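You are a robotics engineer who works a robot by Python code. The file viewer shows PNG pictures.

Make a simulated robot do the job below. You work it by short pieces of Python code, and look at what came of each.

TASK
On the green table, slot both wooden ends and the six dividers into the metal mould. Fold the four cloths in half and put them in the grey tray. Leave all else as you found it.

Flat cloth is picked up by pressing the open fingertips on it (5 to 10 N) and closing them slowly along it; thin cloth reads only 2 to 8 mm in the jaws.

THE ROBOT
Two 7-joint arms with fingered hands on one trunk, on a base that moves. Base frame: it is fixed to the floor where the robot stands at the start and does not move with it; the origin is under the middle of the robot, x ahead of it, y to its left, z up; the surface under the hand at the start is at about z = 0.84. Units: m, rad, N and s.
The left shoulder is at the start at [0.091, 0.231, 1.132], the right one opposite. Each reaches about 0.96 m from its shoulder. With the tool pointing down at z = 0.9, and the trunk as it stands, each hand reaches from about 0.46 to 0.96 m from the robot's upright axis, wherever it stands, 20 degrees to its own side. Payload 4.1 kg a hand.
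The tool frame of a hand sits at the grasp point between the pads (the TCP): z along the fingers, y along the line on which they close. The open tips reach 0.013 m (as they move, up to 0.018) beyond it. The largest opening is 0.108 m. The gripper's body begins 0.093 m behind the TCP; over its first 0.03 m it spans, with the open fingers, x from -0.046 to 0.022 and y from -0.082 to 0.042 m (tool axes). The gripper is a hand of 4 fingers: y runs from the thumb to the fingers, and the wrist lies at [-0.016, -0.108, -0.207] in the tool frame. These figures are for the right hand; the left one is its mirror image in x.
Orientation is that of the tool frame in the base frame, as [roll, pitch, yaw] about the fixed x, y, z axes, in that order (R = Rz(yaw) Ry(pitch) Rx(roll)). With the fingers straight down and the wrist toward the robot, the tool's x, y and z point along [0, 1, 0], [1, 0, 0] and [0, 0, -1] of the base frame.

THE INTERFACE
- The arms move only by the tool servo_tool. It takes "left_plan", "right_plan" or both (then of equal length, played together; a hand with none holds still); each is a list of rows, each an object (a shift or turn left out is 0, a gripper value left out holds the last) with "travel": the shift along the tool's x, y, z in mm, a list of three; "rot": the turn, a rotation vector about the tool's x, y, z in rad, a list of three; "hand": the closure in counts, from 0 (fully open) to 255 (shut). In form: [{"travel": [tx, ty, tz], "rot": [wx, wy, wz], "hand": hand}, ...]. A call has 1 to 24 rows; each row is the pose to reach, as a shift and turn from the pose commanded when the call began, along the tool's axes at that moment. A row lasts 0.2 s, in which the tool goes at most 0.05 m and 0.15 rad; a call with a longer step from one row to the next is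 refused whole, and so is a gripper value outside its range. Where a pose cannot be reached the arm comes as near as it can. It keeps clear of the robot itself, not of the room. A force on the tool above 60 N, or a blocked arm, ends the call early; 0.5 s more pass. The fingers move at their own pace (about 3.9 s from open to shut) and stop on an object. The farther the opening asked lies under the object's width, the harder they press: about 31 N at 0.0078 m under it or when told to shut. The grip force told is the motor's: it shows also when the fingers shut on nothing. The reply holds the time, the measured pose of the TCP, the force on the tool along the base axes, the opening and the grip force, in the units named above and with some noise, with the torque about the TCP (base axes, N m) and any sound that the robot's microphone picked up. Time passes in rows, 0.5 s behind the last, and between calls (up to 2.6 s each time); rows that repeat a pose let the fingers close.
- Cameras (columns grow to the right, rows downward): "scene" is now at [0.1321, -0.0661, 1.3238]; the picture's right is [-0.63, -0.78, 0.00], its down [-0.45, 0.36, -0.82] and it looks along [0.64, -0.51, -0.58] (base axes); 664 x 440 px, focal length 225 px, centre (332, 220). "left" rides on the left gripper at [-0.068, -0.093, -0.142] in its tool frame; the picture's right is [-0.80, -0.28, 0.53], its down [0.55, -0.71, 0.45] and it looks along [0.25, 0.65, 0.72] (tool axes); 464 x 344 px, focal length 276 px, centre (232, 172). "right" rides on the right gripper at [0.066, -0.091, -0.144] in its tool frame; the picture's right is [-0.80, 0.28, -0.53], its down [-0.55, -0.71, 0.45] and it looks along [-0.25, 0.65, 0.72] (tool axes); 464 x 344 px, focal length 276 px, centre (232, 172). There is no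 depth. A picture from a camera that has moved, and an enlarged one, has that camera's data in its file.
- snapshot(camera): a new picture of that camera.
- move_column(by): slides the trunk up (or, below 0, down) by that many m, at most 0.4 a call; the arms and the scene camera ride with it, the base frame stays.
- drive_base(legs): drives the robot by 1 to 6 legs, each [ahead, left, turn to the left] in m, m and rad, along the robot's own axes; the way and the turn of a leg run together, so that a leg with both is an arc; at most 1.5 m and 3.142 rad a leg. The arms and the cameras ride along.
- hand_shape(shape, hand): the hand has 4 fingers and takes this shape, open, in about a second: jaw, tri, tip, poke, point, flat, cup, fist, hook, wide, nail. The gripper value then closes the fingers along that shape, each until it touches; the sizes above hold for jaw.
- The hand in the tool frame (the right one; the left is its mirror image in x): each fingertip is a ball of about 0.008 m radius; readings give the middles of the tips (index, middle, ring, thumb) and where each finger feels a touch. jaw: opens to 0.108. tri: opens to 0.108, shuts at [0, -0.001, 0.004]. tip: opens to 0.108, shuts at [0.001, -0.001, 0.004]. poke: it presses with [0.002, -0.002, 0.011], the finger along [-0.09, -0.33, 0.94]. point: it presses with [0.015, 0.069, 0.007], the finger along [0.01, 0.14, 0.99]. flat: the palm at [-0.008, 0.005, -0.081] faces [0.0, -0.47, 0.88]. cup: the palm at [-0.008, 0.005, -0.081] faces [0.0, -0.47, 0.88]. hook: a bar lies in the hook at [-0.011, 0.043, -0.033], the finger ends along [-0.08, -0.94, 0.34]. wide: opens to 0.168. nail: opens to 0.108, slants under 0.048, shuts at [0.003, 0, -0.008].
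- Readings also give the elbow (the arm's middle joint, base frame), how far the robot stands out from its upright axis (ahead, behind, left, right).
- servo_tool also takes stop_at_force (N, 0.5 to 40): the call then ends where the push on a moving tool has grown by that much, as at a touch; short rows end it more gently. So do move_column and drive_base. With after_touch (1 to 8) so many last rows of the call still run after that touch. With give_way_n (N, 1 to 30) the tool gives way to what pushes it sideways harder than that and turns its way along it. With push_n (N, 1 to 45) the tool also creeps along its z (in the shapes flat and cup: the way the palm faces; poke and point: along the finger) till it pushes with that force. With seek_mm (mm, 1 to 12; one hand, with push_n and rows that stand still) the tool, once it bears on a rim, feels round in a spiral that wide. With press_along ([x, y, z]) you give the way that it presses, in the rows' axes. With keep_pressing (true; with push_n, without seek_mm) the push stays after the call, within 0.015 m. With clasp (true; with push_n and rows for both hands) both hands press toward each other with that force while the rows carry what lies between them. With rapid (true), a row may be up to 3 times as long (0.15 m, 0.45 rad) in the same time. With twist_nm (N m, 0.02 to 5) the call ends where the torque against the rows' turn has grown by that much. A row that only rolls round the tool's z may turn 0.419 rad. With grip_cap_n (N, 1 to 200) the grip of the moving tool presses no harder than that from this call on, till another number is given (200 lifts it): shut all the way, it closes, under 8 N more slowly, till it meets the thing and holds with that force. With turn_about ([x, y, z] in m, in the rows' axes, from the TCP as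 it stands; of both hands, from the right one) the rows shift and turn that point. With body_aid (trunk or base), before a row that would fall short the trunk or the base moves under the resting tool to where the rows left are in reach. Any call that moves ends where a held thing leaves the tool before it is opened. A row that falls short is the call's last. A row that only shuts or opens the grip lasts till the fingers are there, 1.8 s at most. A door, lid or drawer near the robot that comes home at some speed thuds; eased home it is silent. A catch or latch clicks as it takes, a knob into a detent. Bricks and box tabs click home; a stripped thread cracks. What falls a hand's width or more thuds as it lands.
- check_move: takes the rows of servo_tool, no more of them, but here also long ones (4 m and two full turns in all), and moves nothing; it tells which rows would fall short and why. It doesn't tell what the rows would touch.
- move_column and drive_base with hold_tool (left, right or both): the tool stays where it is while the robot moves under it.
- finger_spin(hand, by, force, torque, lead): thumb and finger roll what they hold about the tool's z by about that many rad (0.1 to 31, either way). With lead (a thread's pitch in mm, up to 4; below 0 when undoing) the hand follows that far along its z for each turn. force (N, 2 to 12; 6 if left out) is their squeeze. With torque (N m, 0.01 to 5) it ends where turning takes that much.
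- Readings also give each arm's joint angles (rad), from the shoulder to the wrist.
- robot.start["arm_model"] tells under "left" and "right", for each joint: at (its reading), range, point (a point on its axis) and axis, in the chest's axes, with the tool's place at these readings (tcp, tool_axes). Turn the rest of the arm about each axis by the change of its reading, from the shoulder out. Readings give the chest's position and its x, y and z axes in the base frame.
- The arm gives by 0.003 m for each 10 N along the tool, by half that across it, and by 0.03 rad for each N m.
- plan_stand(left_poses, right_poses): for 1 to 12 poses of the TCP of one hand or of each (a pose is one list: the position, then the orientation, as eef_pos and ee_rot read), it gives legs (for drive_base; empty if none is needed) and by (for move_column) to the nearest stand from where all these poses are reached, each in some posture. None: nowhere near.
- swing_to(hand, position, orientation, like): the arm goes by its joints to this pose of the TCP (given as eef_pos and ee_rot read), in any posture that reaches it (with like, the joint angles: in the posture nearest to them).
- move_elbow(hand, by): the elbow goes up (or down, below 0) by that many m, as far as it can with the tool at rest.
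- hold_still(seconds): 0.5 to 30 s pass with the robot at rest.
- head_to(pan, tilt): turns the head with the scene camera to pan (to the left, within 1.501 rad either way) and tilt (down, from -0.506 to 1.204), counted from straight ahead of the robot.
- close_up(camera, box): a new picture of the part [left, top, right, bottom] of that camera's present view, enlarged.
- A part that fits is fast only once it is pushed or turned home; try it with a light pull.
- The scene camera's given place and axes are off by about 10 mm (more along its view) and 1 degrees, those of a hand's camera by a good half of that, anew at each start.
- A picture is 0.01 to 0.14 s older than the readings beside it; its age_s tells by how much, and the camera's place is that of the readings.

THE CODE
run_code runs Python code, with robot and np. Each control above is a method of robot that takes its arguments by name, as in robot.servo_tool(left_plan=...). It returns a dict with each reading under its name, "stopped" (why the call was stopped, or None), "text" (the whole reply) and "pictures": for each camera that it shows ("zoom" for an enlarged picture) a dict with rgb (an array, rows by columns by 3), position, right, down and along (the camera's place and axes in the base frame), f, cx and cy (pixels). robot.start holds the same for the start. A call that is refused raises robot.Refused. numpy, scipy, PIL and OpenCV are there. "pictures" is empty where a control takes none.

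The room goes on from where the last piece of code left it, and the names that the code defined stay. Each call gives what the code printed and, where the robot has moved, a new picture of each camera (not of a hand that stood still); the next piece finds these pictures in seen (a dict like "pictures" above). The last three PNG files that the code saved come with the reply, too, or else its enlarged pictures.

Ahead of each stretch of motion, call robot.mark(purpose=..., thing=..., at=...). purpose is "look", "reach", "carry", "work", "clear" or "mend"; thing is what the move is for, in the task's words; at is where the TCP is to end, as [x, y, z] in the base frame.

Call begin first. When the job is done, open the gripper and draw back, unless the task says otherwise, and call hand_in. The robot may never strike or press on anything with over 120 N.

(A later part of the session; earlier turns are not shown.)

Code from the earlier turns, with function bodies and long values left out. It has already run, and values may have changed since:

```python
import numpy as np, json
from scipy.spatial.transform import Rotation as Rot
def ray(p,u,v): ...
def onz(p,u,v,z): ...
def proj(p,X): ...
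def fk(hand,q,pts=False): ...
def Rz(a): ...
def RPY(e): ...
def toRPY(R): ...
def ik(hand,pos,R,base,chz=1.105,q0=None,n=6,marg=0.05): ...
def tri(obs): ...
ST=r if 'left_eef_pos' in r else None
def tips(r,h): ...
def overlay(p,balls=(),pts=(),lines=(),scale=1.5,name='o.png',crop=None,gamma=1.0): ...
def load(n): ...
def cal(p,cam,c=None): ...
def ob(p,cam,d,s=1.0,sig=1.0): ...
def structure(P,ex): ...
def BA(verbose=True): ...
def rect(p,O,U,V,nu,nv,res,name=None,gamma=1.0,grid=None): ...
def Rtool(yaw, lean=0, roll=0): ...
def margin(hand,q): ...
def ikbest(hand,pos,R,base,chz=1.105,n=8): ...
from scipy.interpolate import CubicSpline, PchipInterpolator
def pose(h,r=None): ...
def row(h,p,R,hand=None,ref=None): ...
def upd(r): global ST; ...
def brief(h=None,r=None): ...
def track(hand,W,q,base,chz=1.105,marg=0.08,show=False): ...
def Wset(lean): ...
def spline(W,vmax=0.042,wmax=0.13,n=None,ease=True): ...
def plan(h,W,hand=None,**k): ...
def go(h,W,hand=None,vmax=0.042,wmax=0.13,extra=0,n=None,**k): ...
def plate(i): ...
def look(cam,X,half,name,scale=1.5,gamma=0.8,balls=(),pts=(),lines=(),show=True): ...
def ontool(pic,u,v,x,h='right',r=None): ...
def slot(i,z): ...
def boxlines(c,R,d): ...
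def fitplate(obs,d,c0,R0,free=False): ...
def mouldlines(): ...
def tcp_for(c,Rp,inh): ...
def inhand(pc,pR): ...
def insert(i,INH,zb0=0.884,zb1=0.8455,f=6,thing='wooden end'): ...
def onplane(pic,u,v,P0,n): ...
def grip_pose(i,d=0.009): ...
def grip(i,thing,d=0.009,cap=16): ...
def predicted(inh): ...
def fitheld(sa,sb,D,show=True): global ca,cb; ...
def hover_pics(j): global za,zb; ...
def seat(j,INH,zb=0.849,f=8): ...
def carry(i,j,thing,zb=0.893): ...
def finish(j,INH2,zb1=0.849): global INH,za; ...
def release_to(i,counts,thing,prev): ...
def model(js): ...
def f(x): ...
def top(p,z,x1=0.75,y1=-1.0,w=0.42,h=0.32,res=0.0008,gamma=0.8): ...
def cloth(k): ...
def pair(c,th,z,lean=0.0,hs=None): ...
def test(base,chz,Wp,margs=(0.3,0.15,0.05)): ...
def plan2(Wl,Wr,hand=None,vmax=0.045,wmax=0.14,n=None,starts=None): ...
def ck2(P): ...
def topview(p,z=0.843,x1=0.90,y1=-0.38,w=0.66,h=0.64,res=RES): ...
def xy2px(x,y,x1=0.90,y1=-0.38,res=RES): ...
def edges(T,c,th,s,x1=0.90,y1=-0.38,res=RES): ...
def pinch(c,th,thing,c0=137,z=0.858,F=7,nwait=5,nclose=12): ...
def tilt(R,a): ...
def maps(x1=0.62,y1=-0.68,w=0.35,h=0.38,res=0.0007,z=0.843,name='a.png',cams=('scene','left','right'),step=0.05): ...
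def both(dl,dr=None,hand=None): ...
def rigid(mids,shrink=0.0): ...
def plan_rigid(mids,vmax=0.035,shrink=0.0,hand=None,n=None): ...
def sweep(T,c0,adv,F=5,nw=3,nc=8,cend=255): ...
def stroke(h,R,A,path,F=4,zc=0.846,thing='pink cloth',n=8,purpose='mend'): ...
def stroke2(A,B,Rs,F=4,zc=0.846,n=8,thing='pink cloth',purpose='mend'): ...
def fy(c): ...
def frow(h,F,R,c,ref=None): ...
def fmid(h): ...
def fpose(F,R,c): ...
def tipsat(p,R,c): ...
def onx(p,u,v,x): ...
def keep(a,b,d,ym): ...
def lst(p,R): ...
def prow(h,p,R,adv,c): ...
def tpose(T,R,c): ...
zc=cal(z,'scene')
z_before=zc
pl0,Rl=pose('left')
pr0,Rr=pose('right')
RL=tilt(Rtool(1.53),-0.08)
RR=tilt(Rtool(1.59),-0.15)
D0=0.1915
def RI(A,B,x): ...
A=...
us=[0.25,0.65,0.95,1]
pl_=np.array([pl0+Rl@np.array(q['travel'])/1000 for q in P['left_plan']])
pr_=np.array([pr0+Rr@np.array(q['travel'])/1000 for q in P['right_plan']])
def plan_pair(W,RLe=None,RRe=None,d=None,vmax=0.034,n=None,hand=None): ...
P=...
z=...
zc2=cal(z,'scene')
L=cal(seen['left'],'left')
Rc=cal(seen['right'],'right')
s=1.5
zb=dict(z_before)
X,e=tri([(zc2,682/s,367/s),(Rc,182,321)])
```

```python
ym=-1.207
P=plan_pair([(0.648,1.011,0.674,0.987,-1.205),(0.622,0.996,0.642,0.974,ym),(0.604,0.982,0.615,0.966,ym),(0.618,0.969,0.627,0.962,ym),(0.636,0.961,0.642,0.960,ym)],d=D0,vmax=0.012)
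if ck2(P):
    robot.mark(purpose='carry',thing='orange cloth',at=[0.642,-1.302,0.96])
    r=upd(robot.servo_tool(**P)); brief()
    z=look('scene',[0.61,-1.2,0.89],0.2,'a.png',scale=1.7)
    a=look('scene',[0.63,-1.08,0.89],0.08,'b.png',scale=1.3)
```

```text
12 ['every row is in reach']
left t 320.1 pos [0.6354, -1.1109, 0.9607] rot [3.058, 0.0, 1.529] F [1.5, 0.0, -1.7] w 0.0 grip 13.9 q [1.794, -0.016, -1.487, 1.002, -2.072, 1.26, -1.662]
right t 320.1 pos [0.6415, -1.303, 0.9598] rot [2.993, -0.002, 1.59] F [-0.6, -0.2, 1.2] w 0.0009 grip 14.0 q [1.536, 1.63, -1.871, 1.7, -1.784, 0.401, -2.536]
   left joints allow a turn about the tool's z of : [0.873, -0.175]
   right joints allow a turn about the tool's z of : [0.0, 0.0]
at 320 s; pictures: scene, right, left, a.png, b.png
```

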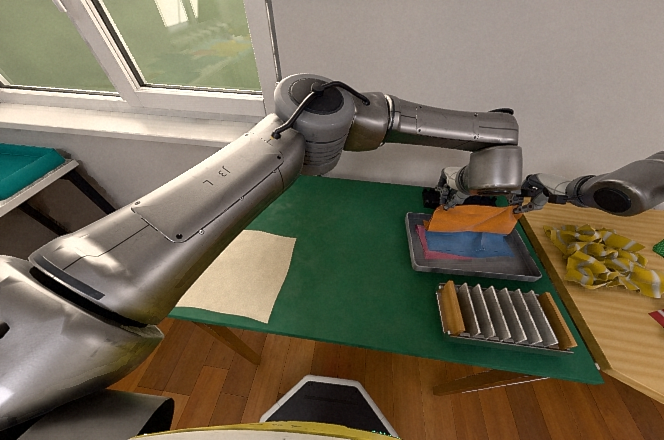

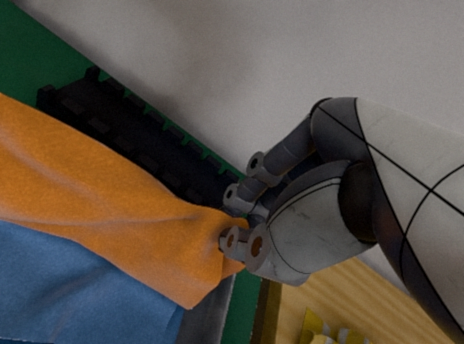

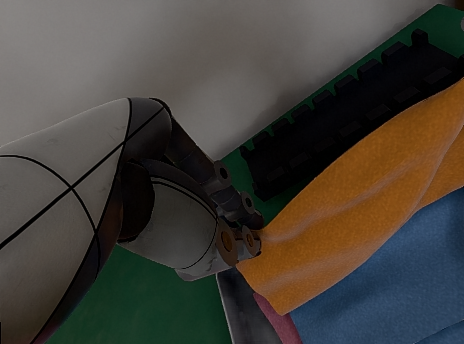

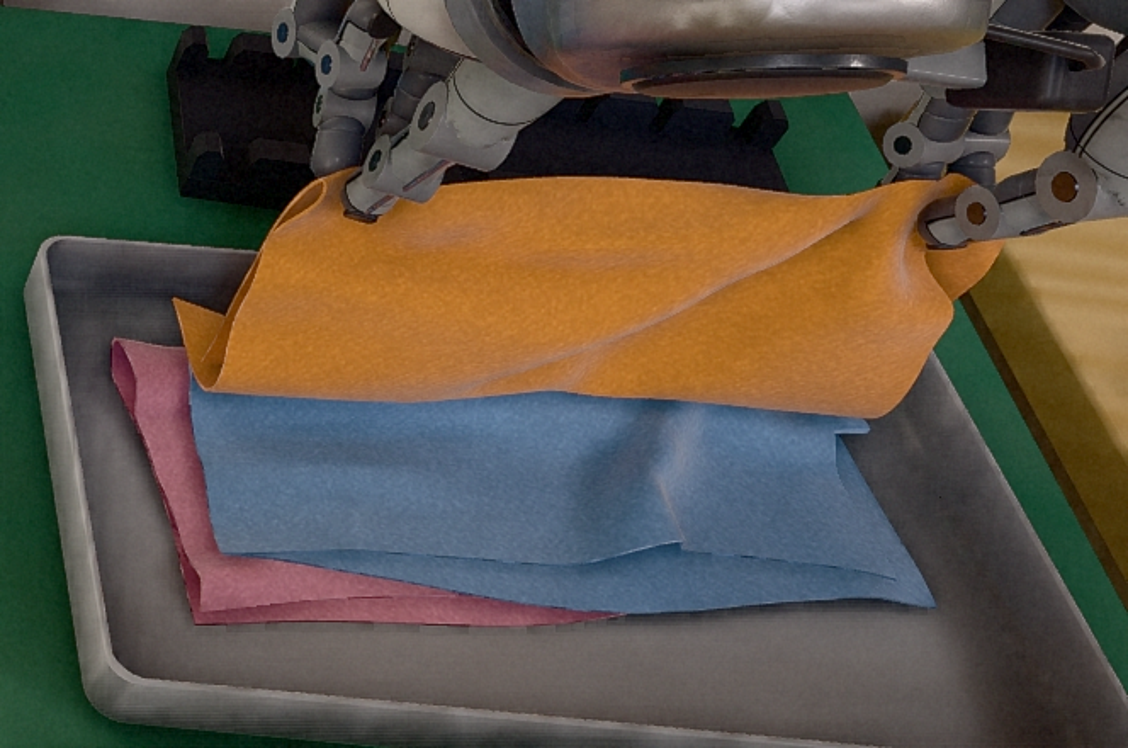

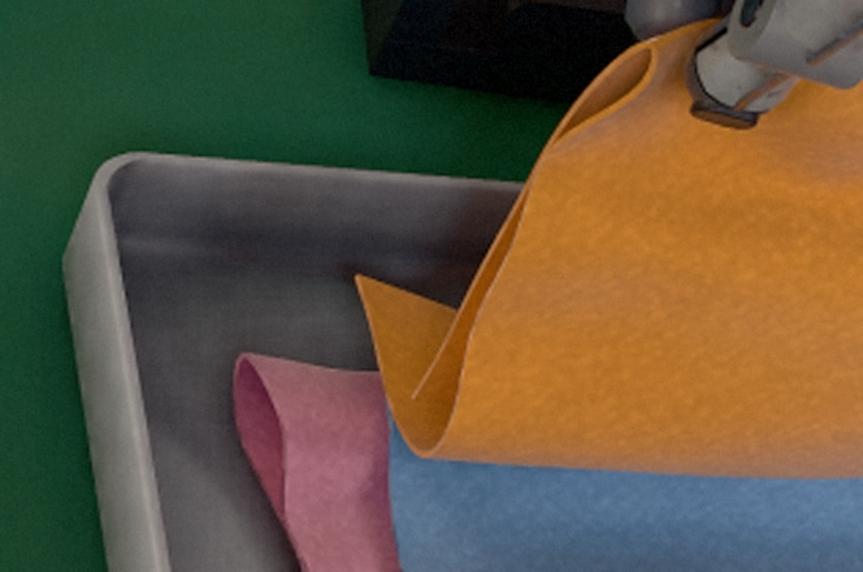

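```python
ac=cal(a,'scene'); zc3=cal(z,'scene'); L=cal(seen['left'],'left'); Rc=cal(seen['right'],'right')
def ony(p,u,v,y):
    o,d=ray(p,u,v); return o+d*(y-o[1])/d[1]
for zz in (0.86,0.865,0.87,0.875): print(zz,'long',onz(ac,357/1.3,274/1.3,zz),'short',onz(ac,413/1.3,397/1.3,zz),'belly',onz(ac,425/1.3,458/1.3,zz))
print('bellyL',tri([(ac,425/1.3,458/1.3),(L,280,316)]))
print('bellyR',tri([(zc3,878/1.7,417/1.7),(Rc,189,309)]))
b=look('right',[0.63,-1.29,0.89],0.09,'b.png',scale=2)
c=look('scene',[0.63,-1.31,0.89],0.08,'c.png',scale=1.3)
```

```text
0.86 long [ 0.6603 -1.0816  0.86  ] short [ 0.6293 -1.0872  0.86  ] belly [ 0.6143 -1.0869  0.86  ]
0.865 long [ 0.6556 -1.0793  0.865 ] short [ 0.625  -1.0848  0.865 ] belly [ 0.6101 -1.0845  0.865 ]
0.87 long [ 0.651 -1.077  0.87 ] short [ 0.6206 -1.0825  0.87  ] belly [ 0.6059 -1.0821  0.87  ]
0.875 long [ 0.6463 -1.0747  0.875 ] short [ 0.6162 -1.0801  0.875 ] belly [ 0.6016 -1.0798  0.875 ]
bellyL (array([ 0.6049, -1.0813,  0.8715]), [np.float64(0.0003), np.float64(0.0003)])
bellyR (array([ 0.619 , -1.3226,  0.8717]), [np.float64(0.0006), np.float64(0.0006)])
at 320 s; pictures: b.png, c.png
```

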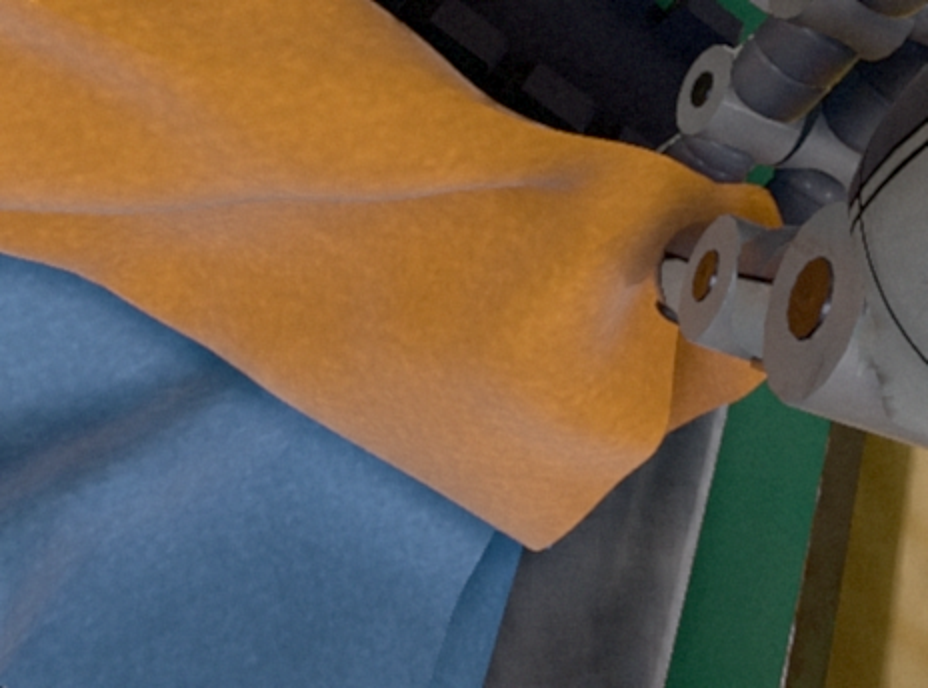

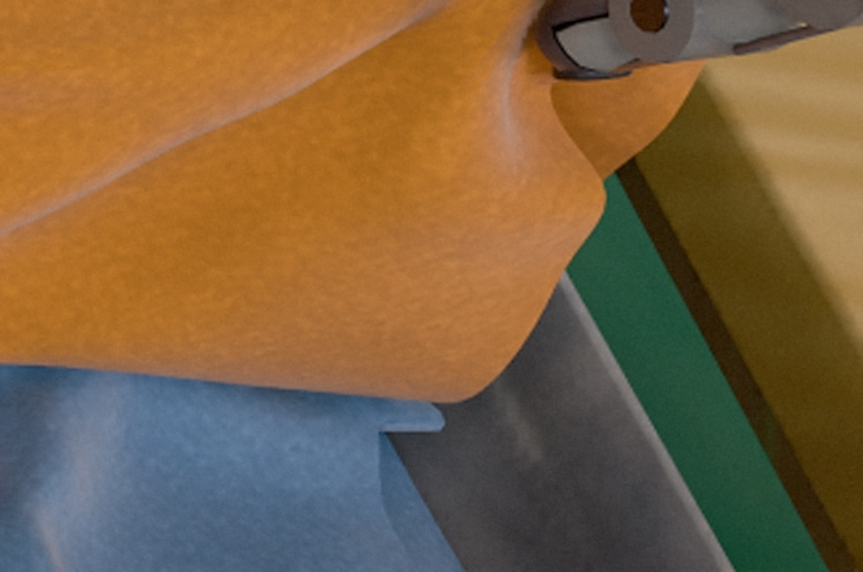

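```python
P=plan_pair([(0.646,0.973,0.651,0.969,ym),(0.662,0.973,0.664,0.968,ym),(0.657,0.963,0.659,0.960,ym),(0.636,0.950,0.638,0.948,ym),(0.612,0.931,0.614,0.930,ym),(0.594,0.914,0.596,0.914,ym)],d=D0,vmax=0.011)
if ck2(P):
    robot.mark(purpose='carry',thing='orange cloth',at=[0.596,-1.302,0.914])
    r=upd(robot.servo_tool(**P)); brief()
    z=look('scene',[0.60,-1.2,0.88],0.2,'a.png',scale=1.7)
    maps(0.70,-1.01,.37,.24,.0008,z=.866,name='b.png',step=0.02)
```

```text
13 ['every row is in reach']
left t 323.3 pos [0.5947, -1.1116, 0.914] rot [3.058, 0.0, 1.531] F [1.2, 0.4, 0.3] w 0.0 grip 13.8 q [1.763, -0.047, -1.548, 1.11, -2.119, 1.276, -1.506]
right t 323.3 pos [0.5964, -1.3023, 0.9142] rot [2.991, -0.002, 1.59] F [1.1, -1.2, 1.9] w 0.0009 grip 13.9 q [1.445, 1.674, -1.855, 1.831, -2.108, 0.375, -2.234]
   left joints allow a turn about the tool's z of : [1.047, -0.175]
   right joints allow a turn about the tool's z of : [5.76, 0.0]
at 323 s; pictures: scene, right, left, a.png, b.png
```

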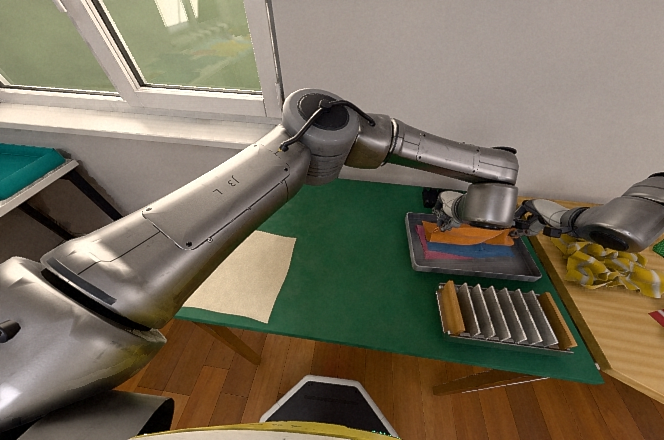

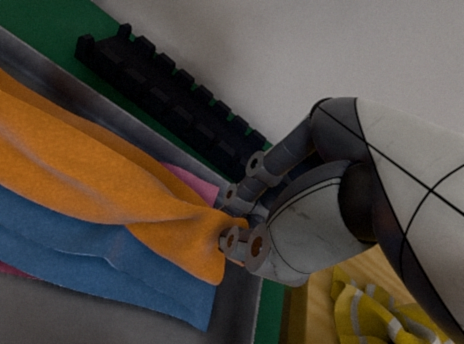

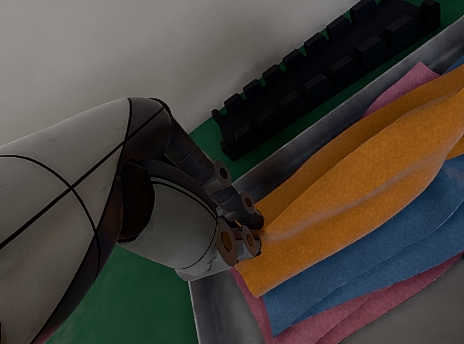

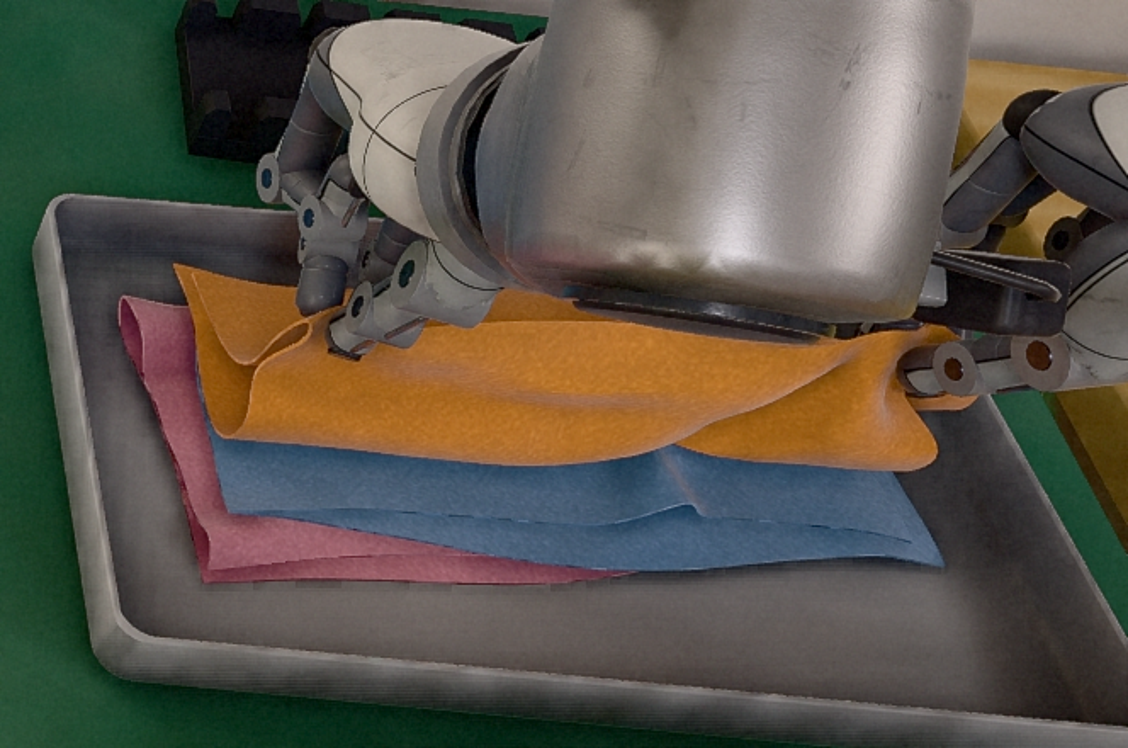

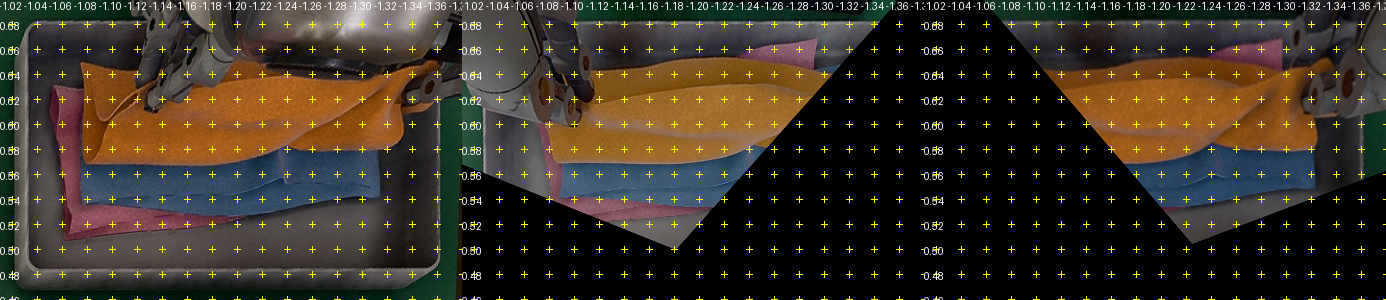

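```python
P=plan_pair([(0.578,0.901,0.580,0.902,ym),(0.562,0.885,0.565,0.887,ym)],d=D0,vmax=0.012)
if ck2(P):
    robot.mark(purpose='carry',thing='orange cloth',at=[0.565,-1.302,0.887])
    r=upd(robot.servo_tool(**P)); brief()
    z=look('scene',[0.59,-1.2,0.87],0.2,'a.png',scale=1.7)
    b=look('left',[0.62,-1.25,0.865],0.10,'b.png',scale=2,gamma=0.6)
    c=look('right',[0.62,-1.25,0.865],0.10,'c.png',scale=2,gamma=0.8)
```

```text
5 ['every row is in reach']
left t 324.8 pos [0.5613, -1.1111, 0.8848] rot [3.058, 0.0, 1.531] F [1.0, 0.2, 0.7] w 0.0 grip 13.6 q [1.689, -0.068, -1.518, 1.194, -2.225, 1.353, -1.431]
right t 324.8 pos [0.5649, -1.3022, 0.8867] rot [2.993, -0.002, 1.59] F [0.9, -0.2, 1.9] w 0.0009 grip 14.7 q [1.368, 1.7, -1.827, 1.923, -2.342, 0.386, -2.019]
   left joints allow a turn about the tool's z of : [1.222, -0.175]
   right joints allow a turn about the tool's z of : [5.76, 0.0]
at 325 s; pictures: scene, right, left, a.png, b.png, c.png
```

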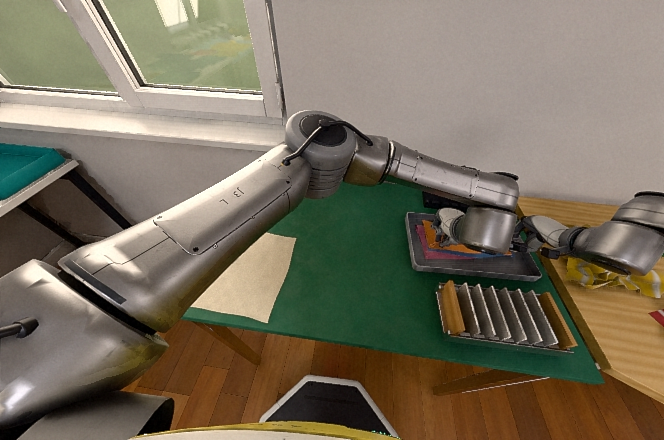

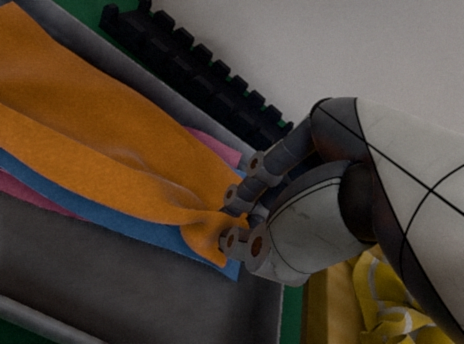

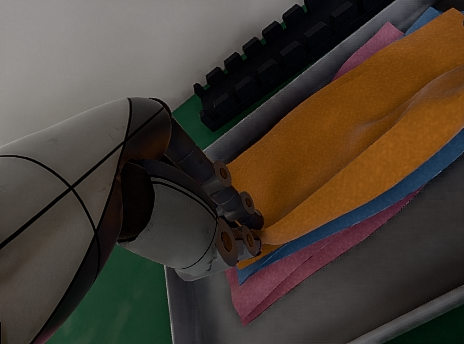

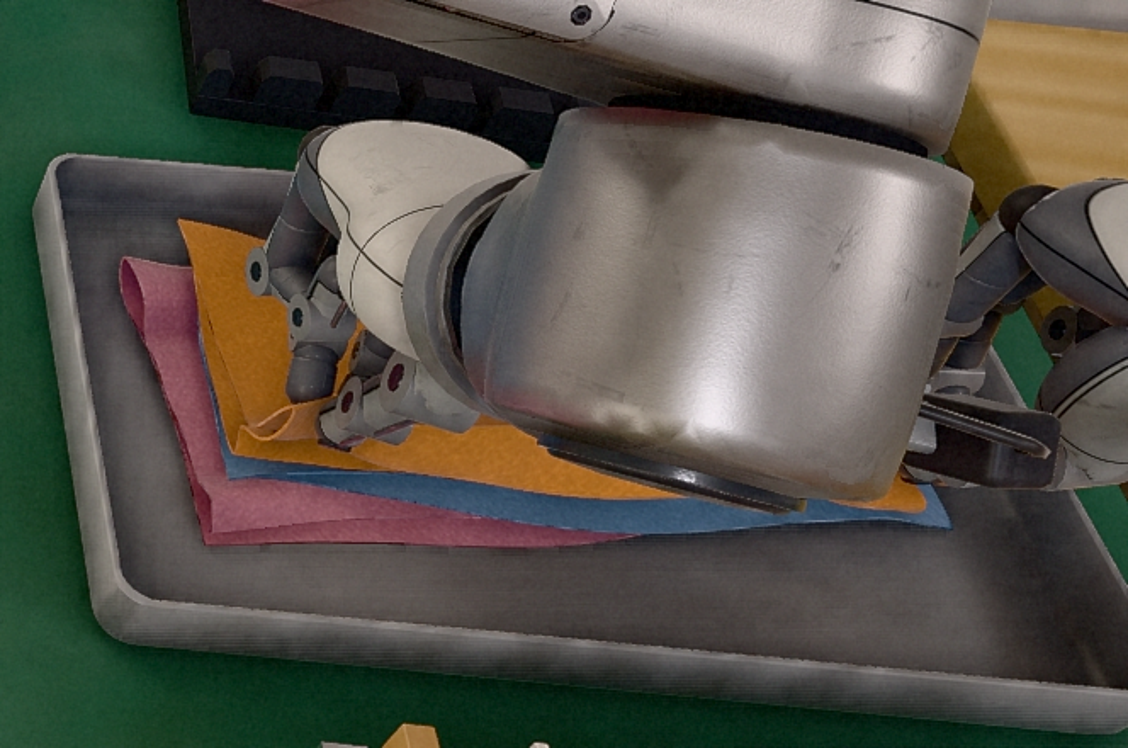

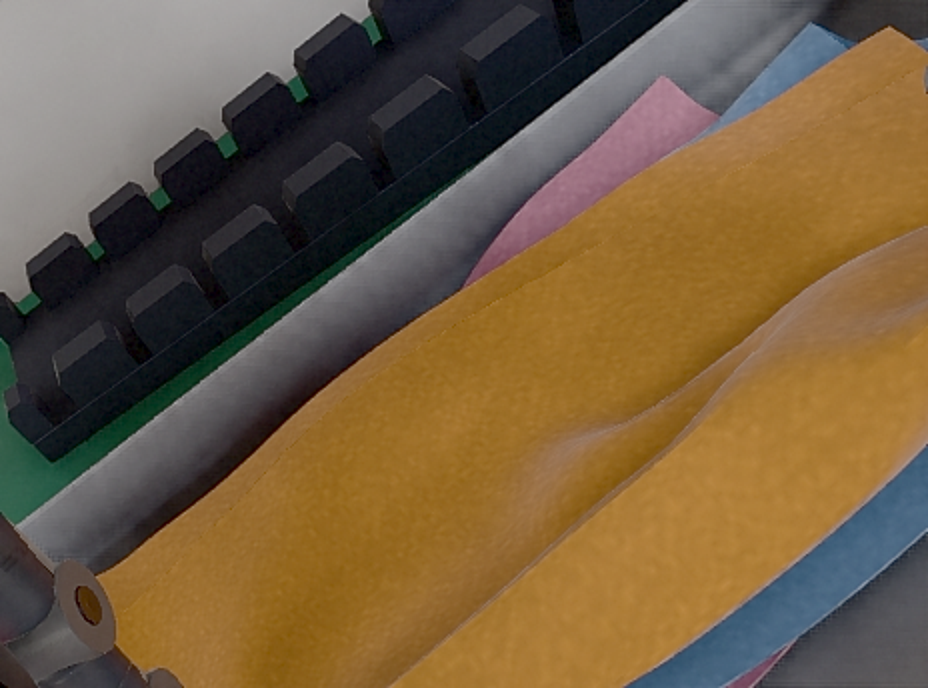

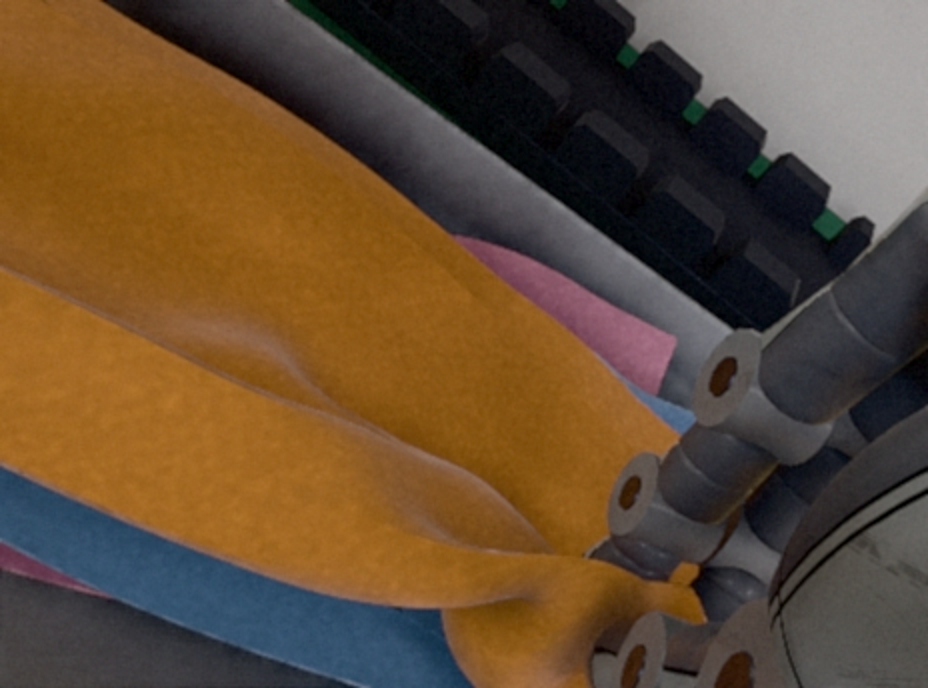

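```python
pl,Rl=pose('left'); pr,Rr=pose('right')
D=np.array([(-0.003,0,0,230),(-0.009,0,-0.001,205),(-0.016,0,-0.002,185),(-0.022,0,-0.001,170),(-0.024,0,0.005,165),(-0.024,0.002,0.02,150),(-0.024,0.008,0.045,130),(-0.024,0.02,0.07,110),(-0.024,0.035,0.085,95)])
P=dict(left_plan=[row('left',pl+d[:3],Rl,d[3]) for d in D],right_plan=[row('right',pr+d[:3],Rr,d[3]) for d in D])
if ck2(P):
    robot.mark(purpose='clear',thing='orange cloth',at=list(pr+D[-1,:3]))
    r=upd(robot.servo_tool(**P)); brief()
    z=look('scene',[0.59,-1.2,0.87],0.2,'a.png',scale=1.7)
    maps(0.70,-1.01,.37,.24,.0008,z=.862,name='b.png',step=0.02)
```

```text
9 ['every row is in reach']
left t 327.3 pos [0.5374, -1.0769, 0.97] rot [3.058, 0.0, 1.529] F [0.9, 0.5, 0.7] w 0.0519 grip 0.1 q [1.792, 0.084, -1.429, 1.438, -2.135, 1.482, -1.396]
right t 327.3 pos [0.541, -1.2684, 0.9716] rot [2.993, -0.002, 1.59] F [-1.0, -0.5, 0.4] w 0.0589 grip 0.0 q [1.503, 1.84, -1.763, 2.082, -2.082, 0.55, -2.234]
   left joints allow a turn about the tool's z of : [1.222, -0.524]
   right joints allow a turn about the tool's z of : [5.76, 0.0]
at 327 s; pictures: scene, right, left, a.png, b.png
```

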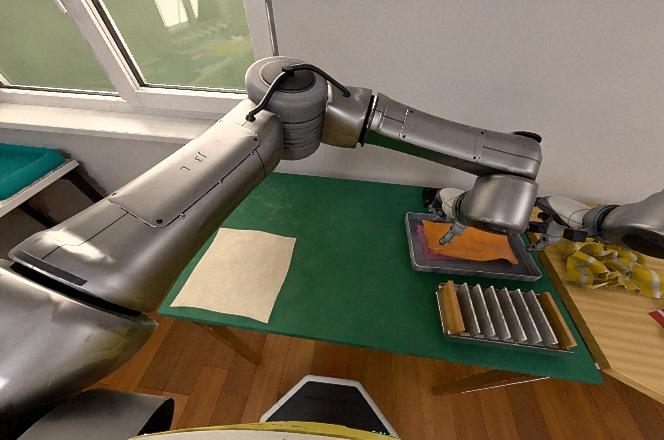

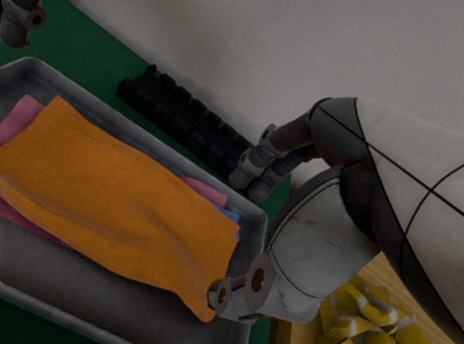

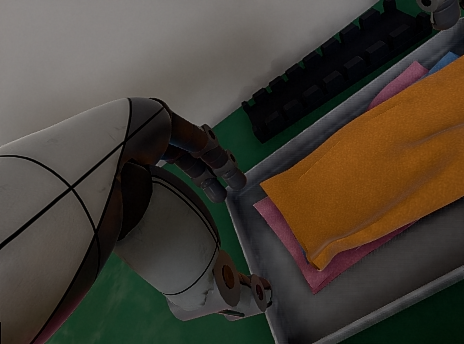

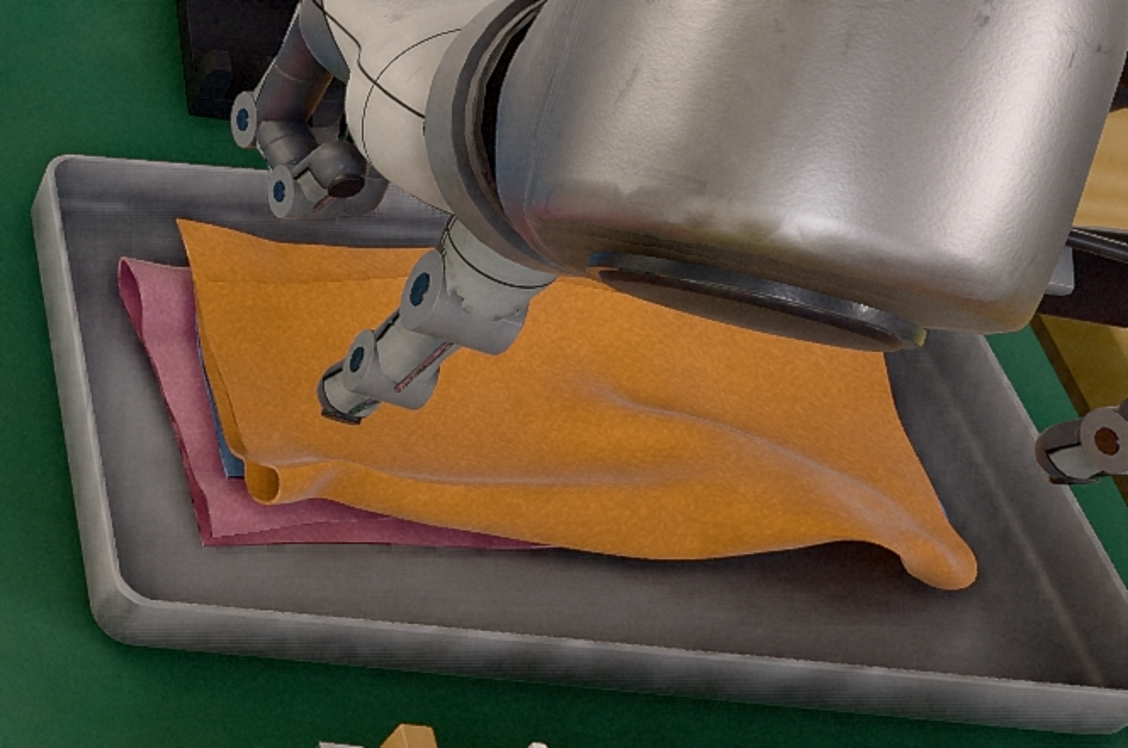

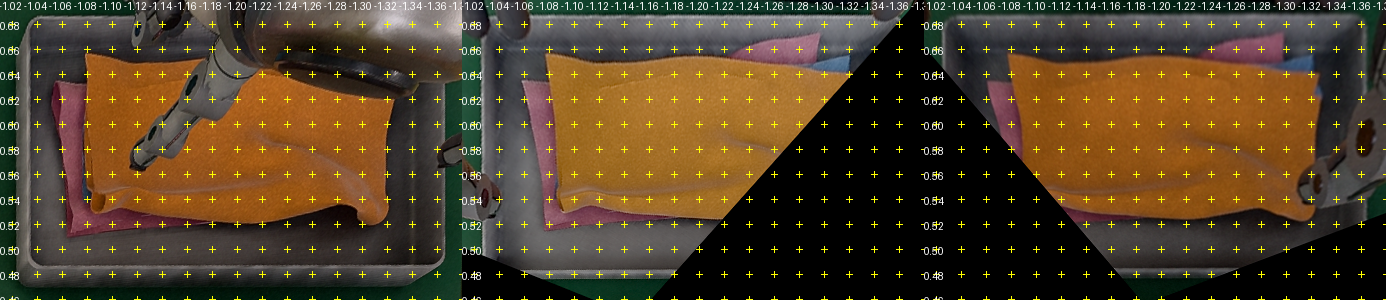

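```python
thC=-0.05; c0=40
RL=tilt(Rtool(np.pi/2+thC-0.03),-0.03); RR=tilt(Rtool(np.pi/2+thC+0.03),-0.03)
TL=tpose([0.404,-0.463,0.851],RL,c0); TR=tpose([0.394,-0.655,0.851],RR,c0); print(TL,TR,np.linalg.norm(TL-TR))
pl,Rl=pose('left'); pr,Rr=pose('right')
WL=[(np.array([0.50,-0.80,0.975]),RI(Rl,RL,0.5)),(TL+[0.005,-0.07,0.075],RL),(TL+[0,-0.006,0.025],RL),(TL,RL)]
WR=[(np.array([0.50,-0.99,0.975]),RI(Rr,RR,0.5)),(TR+[0.005,-0.07,0.075],RR),(TR+[0,-0.006,0.025],RR),(TR,RR)]
P=plan2(WL,WR,hand=lambda k:max(c0,90-12*k),vmax=0.042)
if ck2(P):
    robot.mark(purpose='reach',thing='cream cloth',at=list(TR))
    r=upd(robot.servo_tool(**P)); brief()
    for h in('left','right'): print(tips(ST,h),ST[h+'_elbow'])
    maps(0.60,-0.39,.34,.33,.0008,step=0.02)
    z=look('scene',[0.59,-1.2,0.87],0.2,'b.png',scale=1.7)
```

```text
[ 0.4568 -0.4672  0.8551] [ 0.447  -0.6561  0.8551] 0.18908018660368428
17 ['every row is in reach']
left t 332.3 pos [0.4552, -0.4676, 0.8556] rot [3.114, 0.002, 1.494] F [2.8, 0.7, 0.8] w 0.0928 grip 0.2 q [1.293, 1.682, -1.796, 2.321, -2.599, 0.696, -1.724]
right t 332.3 pos [0.4458, -0.6561, 0.856] rot [3.11, -0.003, 1.55] F [-0.8, 0.8, 0.5] w 0.0925 grip 0.2 q [1.609, 0.051, -1.562, 1.71, -2.264, 1.6, -1.061]
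   left joints allow a turn about the tool's z of : [0.349, -5.585]
   right joints allow a turn about the tool's z of : [5.236, -1.396]
[[ 0.5081 -0.4816  0.8525]
 [ 0.5089 -0.4629  0.853 ]
 [ 0.449  -0.4399  0.9153]
 [ 0.4029 -0.4578  0.8504]] [0.2, -0.238, 1.285]
[[ 0.4993 -0.6472  0.8537]
 [ 0.4998 -0.6659  0.8537]
 [ 0.4362 -0.6826  0.9152]
 [ 0.3925 -0.6613  0.8505]] [0.468, -0.946, 1.191]
at 332 s; pictures: scene, right, left, a.png, b.png
```

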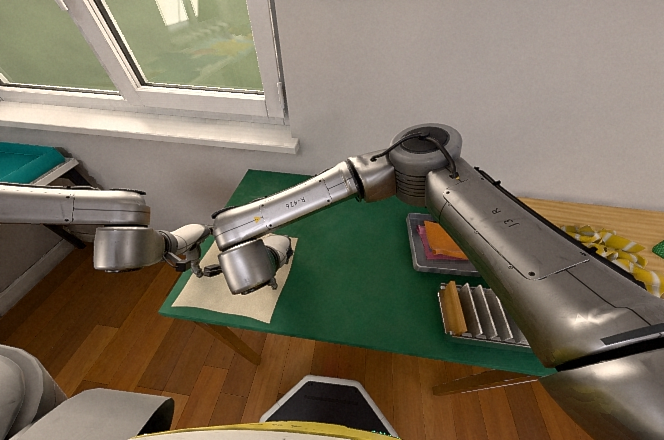

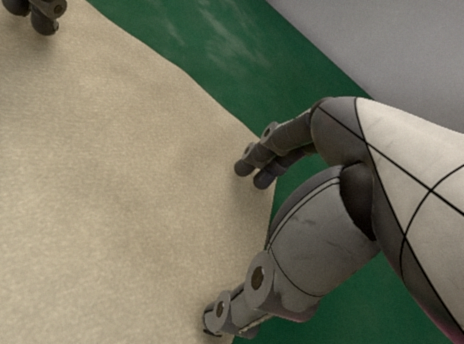

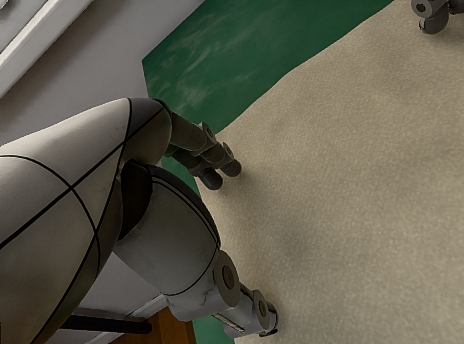

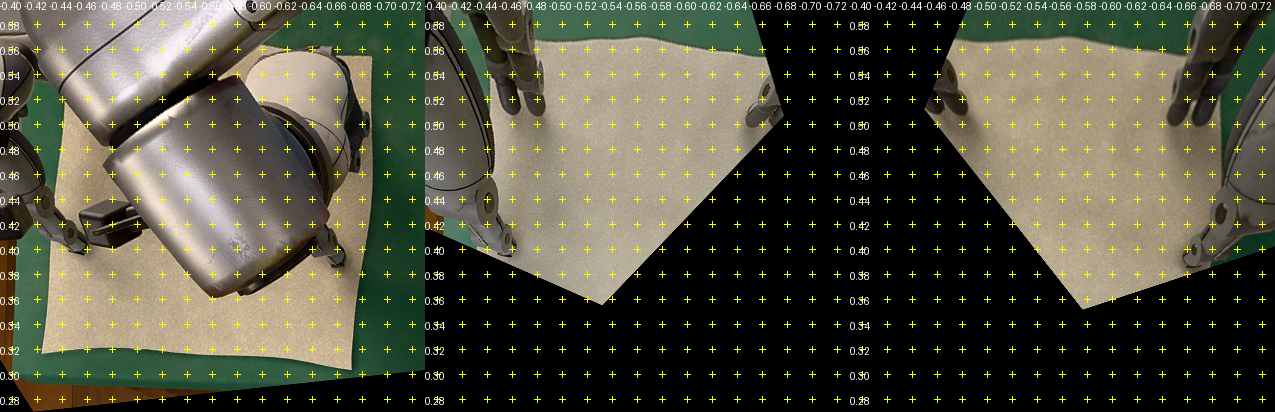

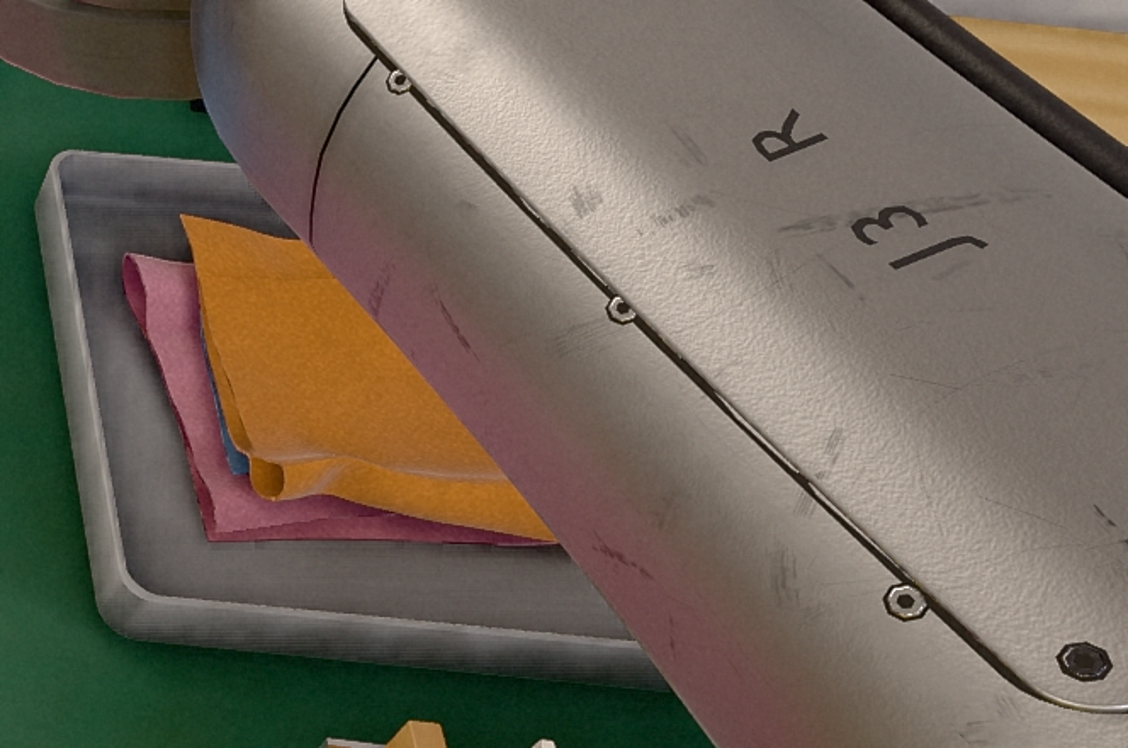

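```python
pl,Rl=pose('left'); pr,Rr=pose('right')
RL=tilt(Rtool(1.494),-0.018); RR=tilt(Rtool(1.55),-0.018)
robot.mark(purpose='work',thing='cream cloth',at=list(pr+[0.016,0,-0.003]))
sweep({'left':(pl-[0,0,0.0025],RL),'right':(pr-[0,0,0.003],RR)},c0,0.016,F=6,nw=3,nc=7,cend=116)
maps(0.60,-0.39,.34,.33,.0008,step=0.02)
a=look('left',[0.46,-0.50,0.85],0.10,'b.png',scale=2,gamma=0.9)
b=look('right',[0.45,-0.62,0.85],0.10,'c.png',scale=2,gamma=1.0)
```

```text
left t 335.2 pos [0.472, -0.4695, 0.8527] rot [3.124, -0.005, 1.494] F [3.2, 1.1, 4.7] w 0.0592 grip 0.0 q [1.307, 1.641, -1.792, 2.267, -2.55, 0.695, -1.758]
right t 335.2 pos [0.4631, -0.6566, 0.8533] rot [3.129, 0.0, 1.548] F [1.9, 1.6, 5.3] w 0.058 grip 0.1 q [1.602, 0.072, -1.562, 1.667, -2.251, 1.557, -1.114]
   left_mean force : [2.84, 0.86, 4.42]
   left_touch : [None, None, None, [0.0, -0.0437, 0.0126]]
   right_mean force : [1.06, 2.38, 5.57]
   left joints allow a turn about the tool's z of : [0.349, -1.222]
   right joints allow a turn about the tool's z of : [5.236, -1.396]
[[ 0.5071 -0.481   0.8496]
 [ 0.5095 -0.4633  0.8498]
 [ 0.4648 -0.4421  0.9127]
 [ 0.4324 -0.4627  0.8488]]
[[ 0.5001 -0.6485  0.8501]
 [ 0.5014 -0.666   0.8496]
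 [ 0.4545 -0.6829  0.9127]
 [ 0.4268 -0.6595  0.85  ]]
at 335 s; pictures: scene, right, left, a.png, b.png, c.png
```

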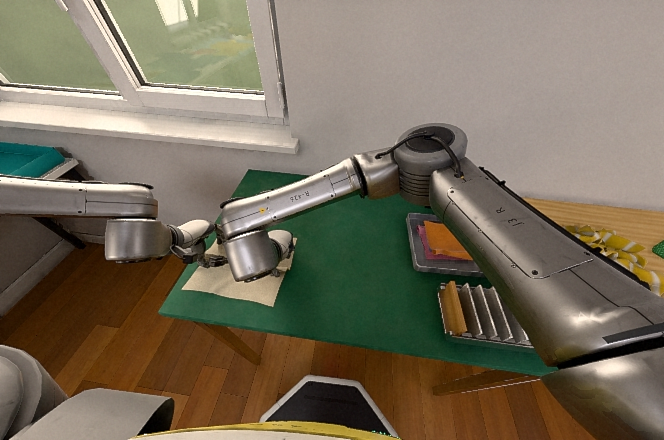

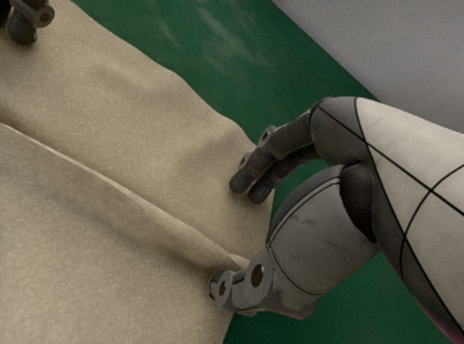

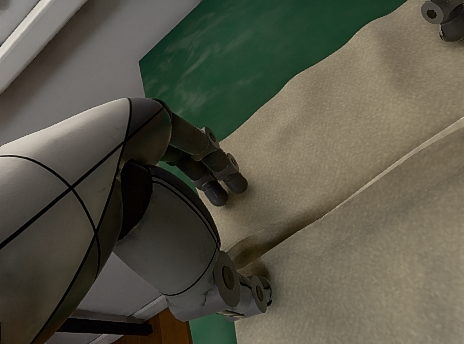

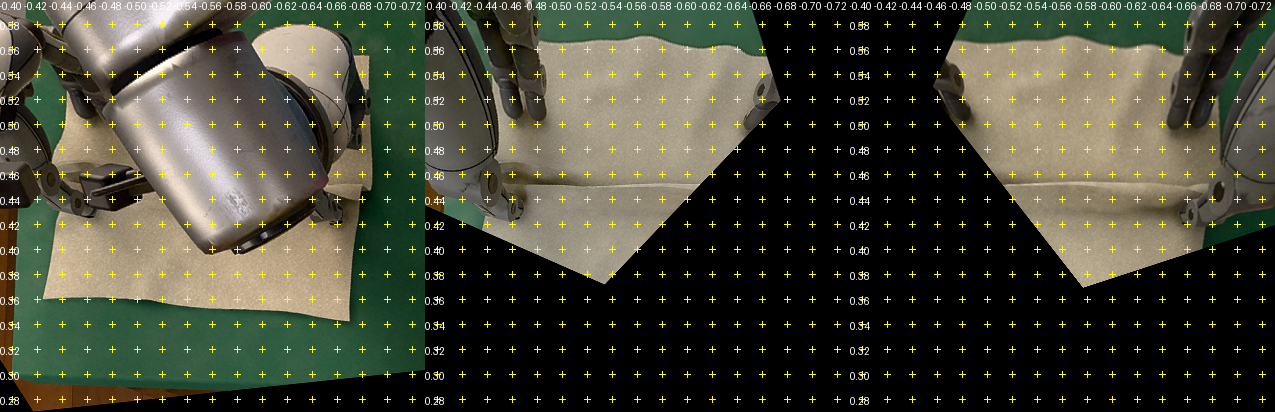

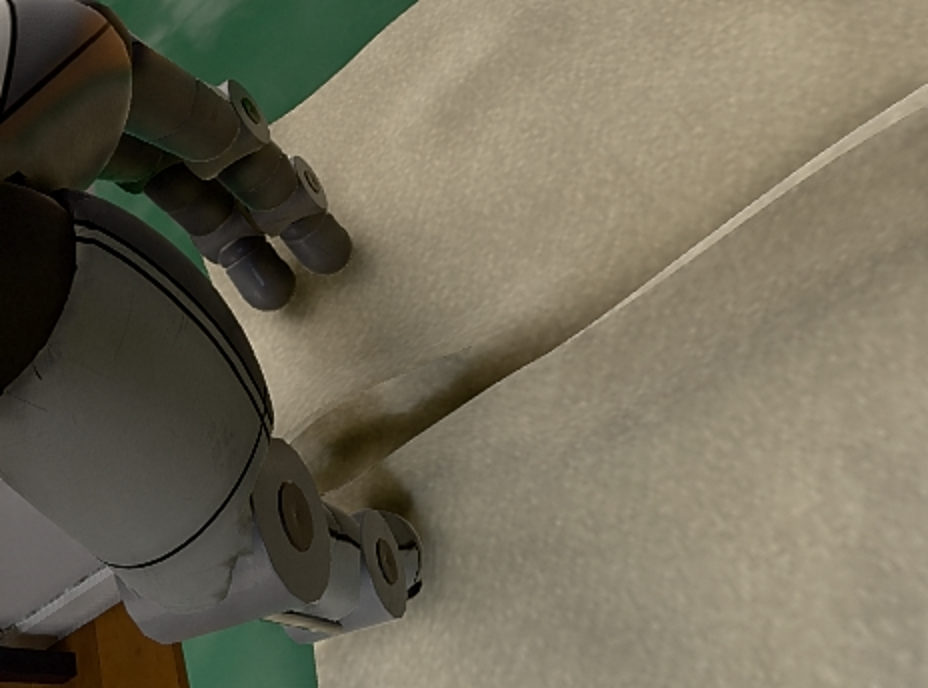

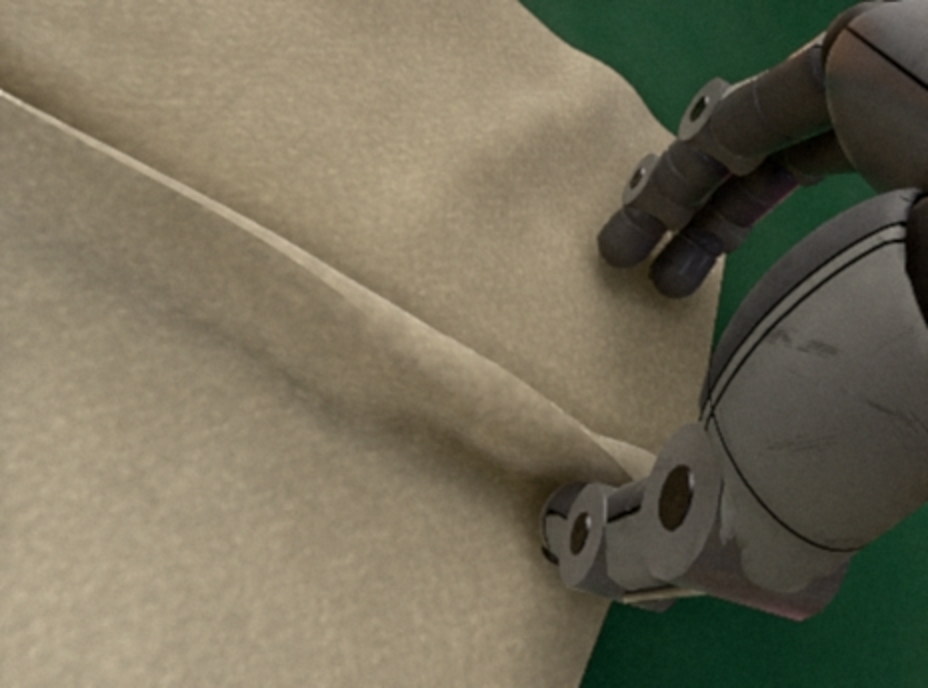

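```python
a=look('left',[0.455,-0.475,0.85],0.045,'a.png',scale=2,gamma=0.8)
b=look('scene',[0.45,-0.46,0.85],0.05,'b.png',scale=1.3,gamma=1.0)
c=look('scene',[0.44,-0.67,0.85],0.05,'c.png',scale=1.3,gamma=1.0)
L=cal(robot.snapshot(camera='left')['pictures']['left'],'left'); Rc=cal(robot.snapshot(camera='right')['pictures']['right'],'right')
for zz in (0.845,0.855,0.865): print(zz,[onz(L,u,v,zz).round(3) for u,v in [(300,236),(380,177),(460,122)]],[onz(Rc,u,v,zz).round(3) for u,v in [(2,125),(100,177),(200,235)]])
```

```text
0.845 [array([ 0.448, -0.5  ,  0.845]), array([ 0.45 , -0.557,  0.845]), array([ 0.45 , -0.606,  0.845])] [array([ 0.45 , -0.515,  0.845]), array([ 0.452, -0.568,  0.845]), array([ 0.451, -0.636,  0.845])]
0.855 [array([ 0.443, -0.502,  0.855]), array([ 0.445, -0.555,  0.855]), array([ 0.445, -0.601,  0.855])] [array([ 0.445, -0.519,  0.855]), array([ 0.446, -0.569,  0.855]), array([ 0.446, -0.633,  0.855])]
0.865 [array([ 0.438, -0.504,  0.865]), array([ 0.44 , -0.553,  0.865]), array([ 0.44 , -0.596,  0.865])] [array([ 0.44 , -0.524,  0.865]), array([ 0.441, -0.57 ,  0.865]), array([ 0.44 , -0.63 ,  0.865])]
at 335 s; pictures: a.png, b.png, c.png
```

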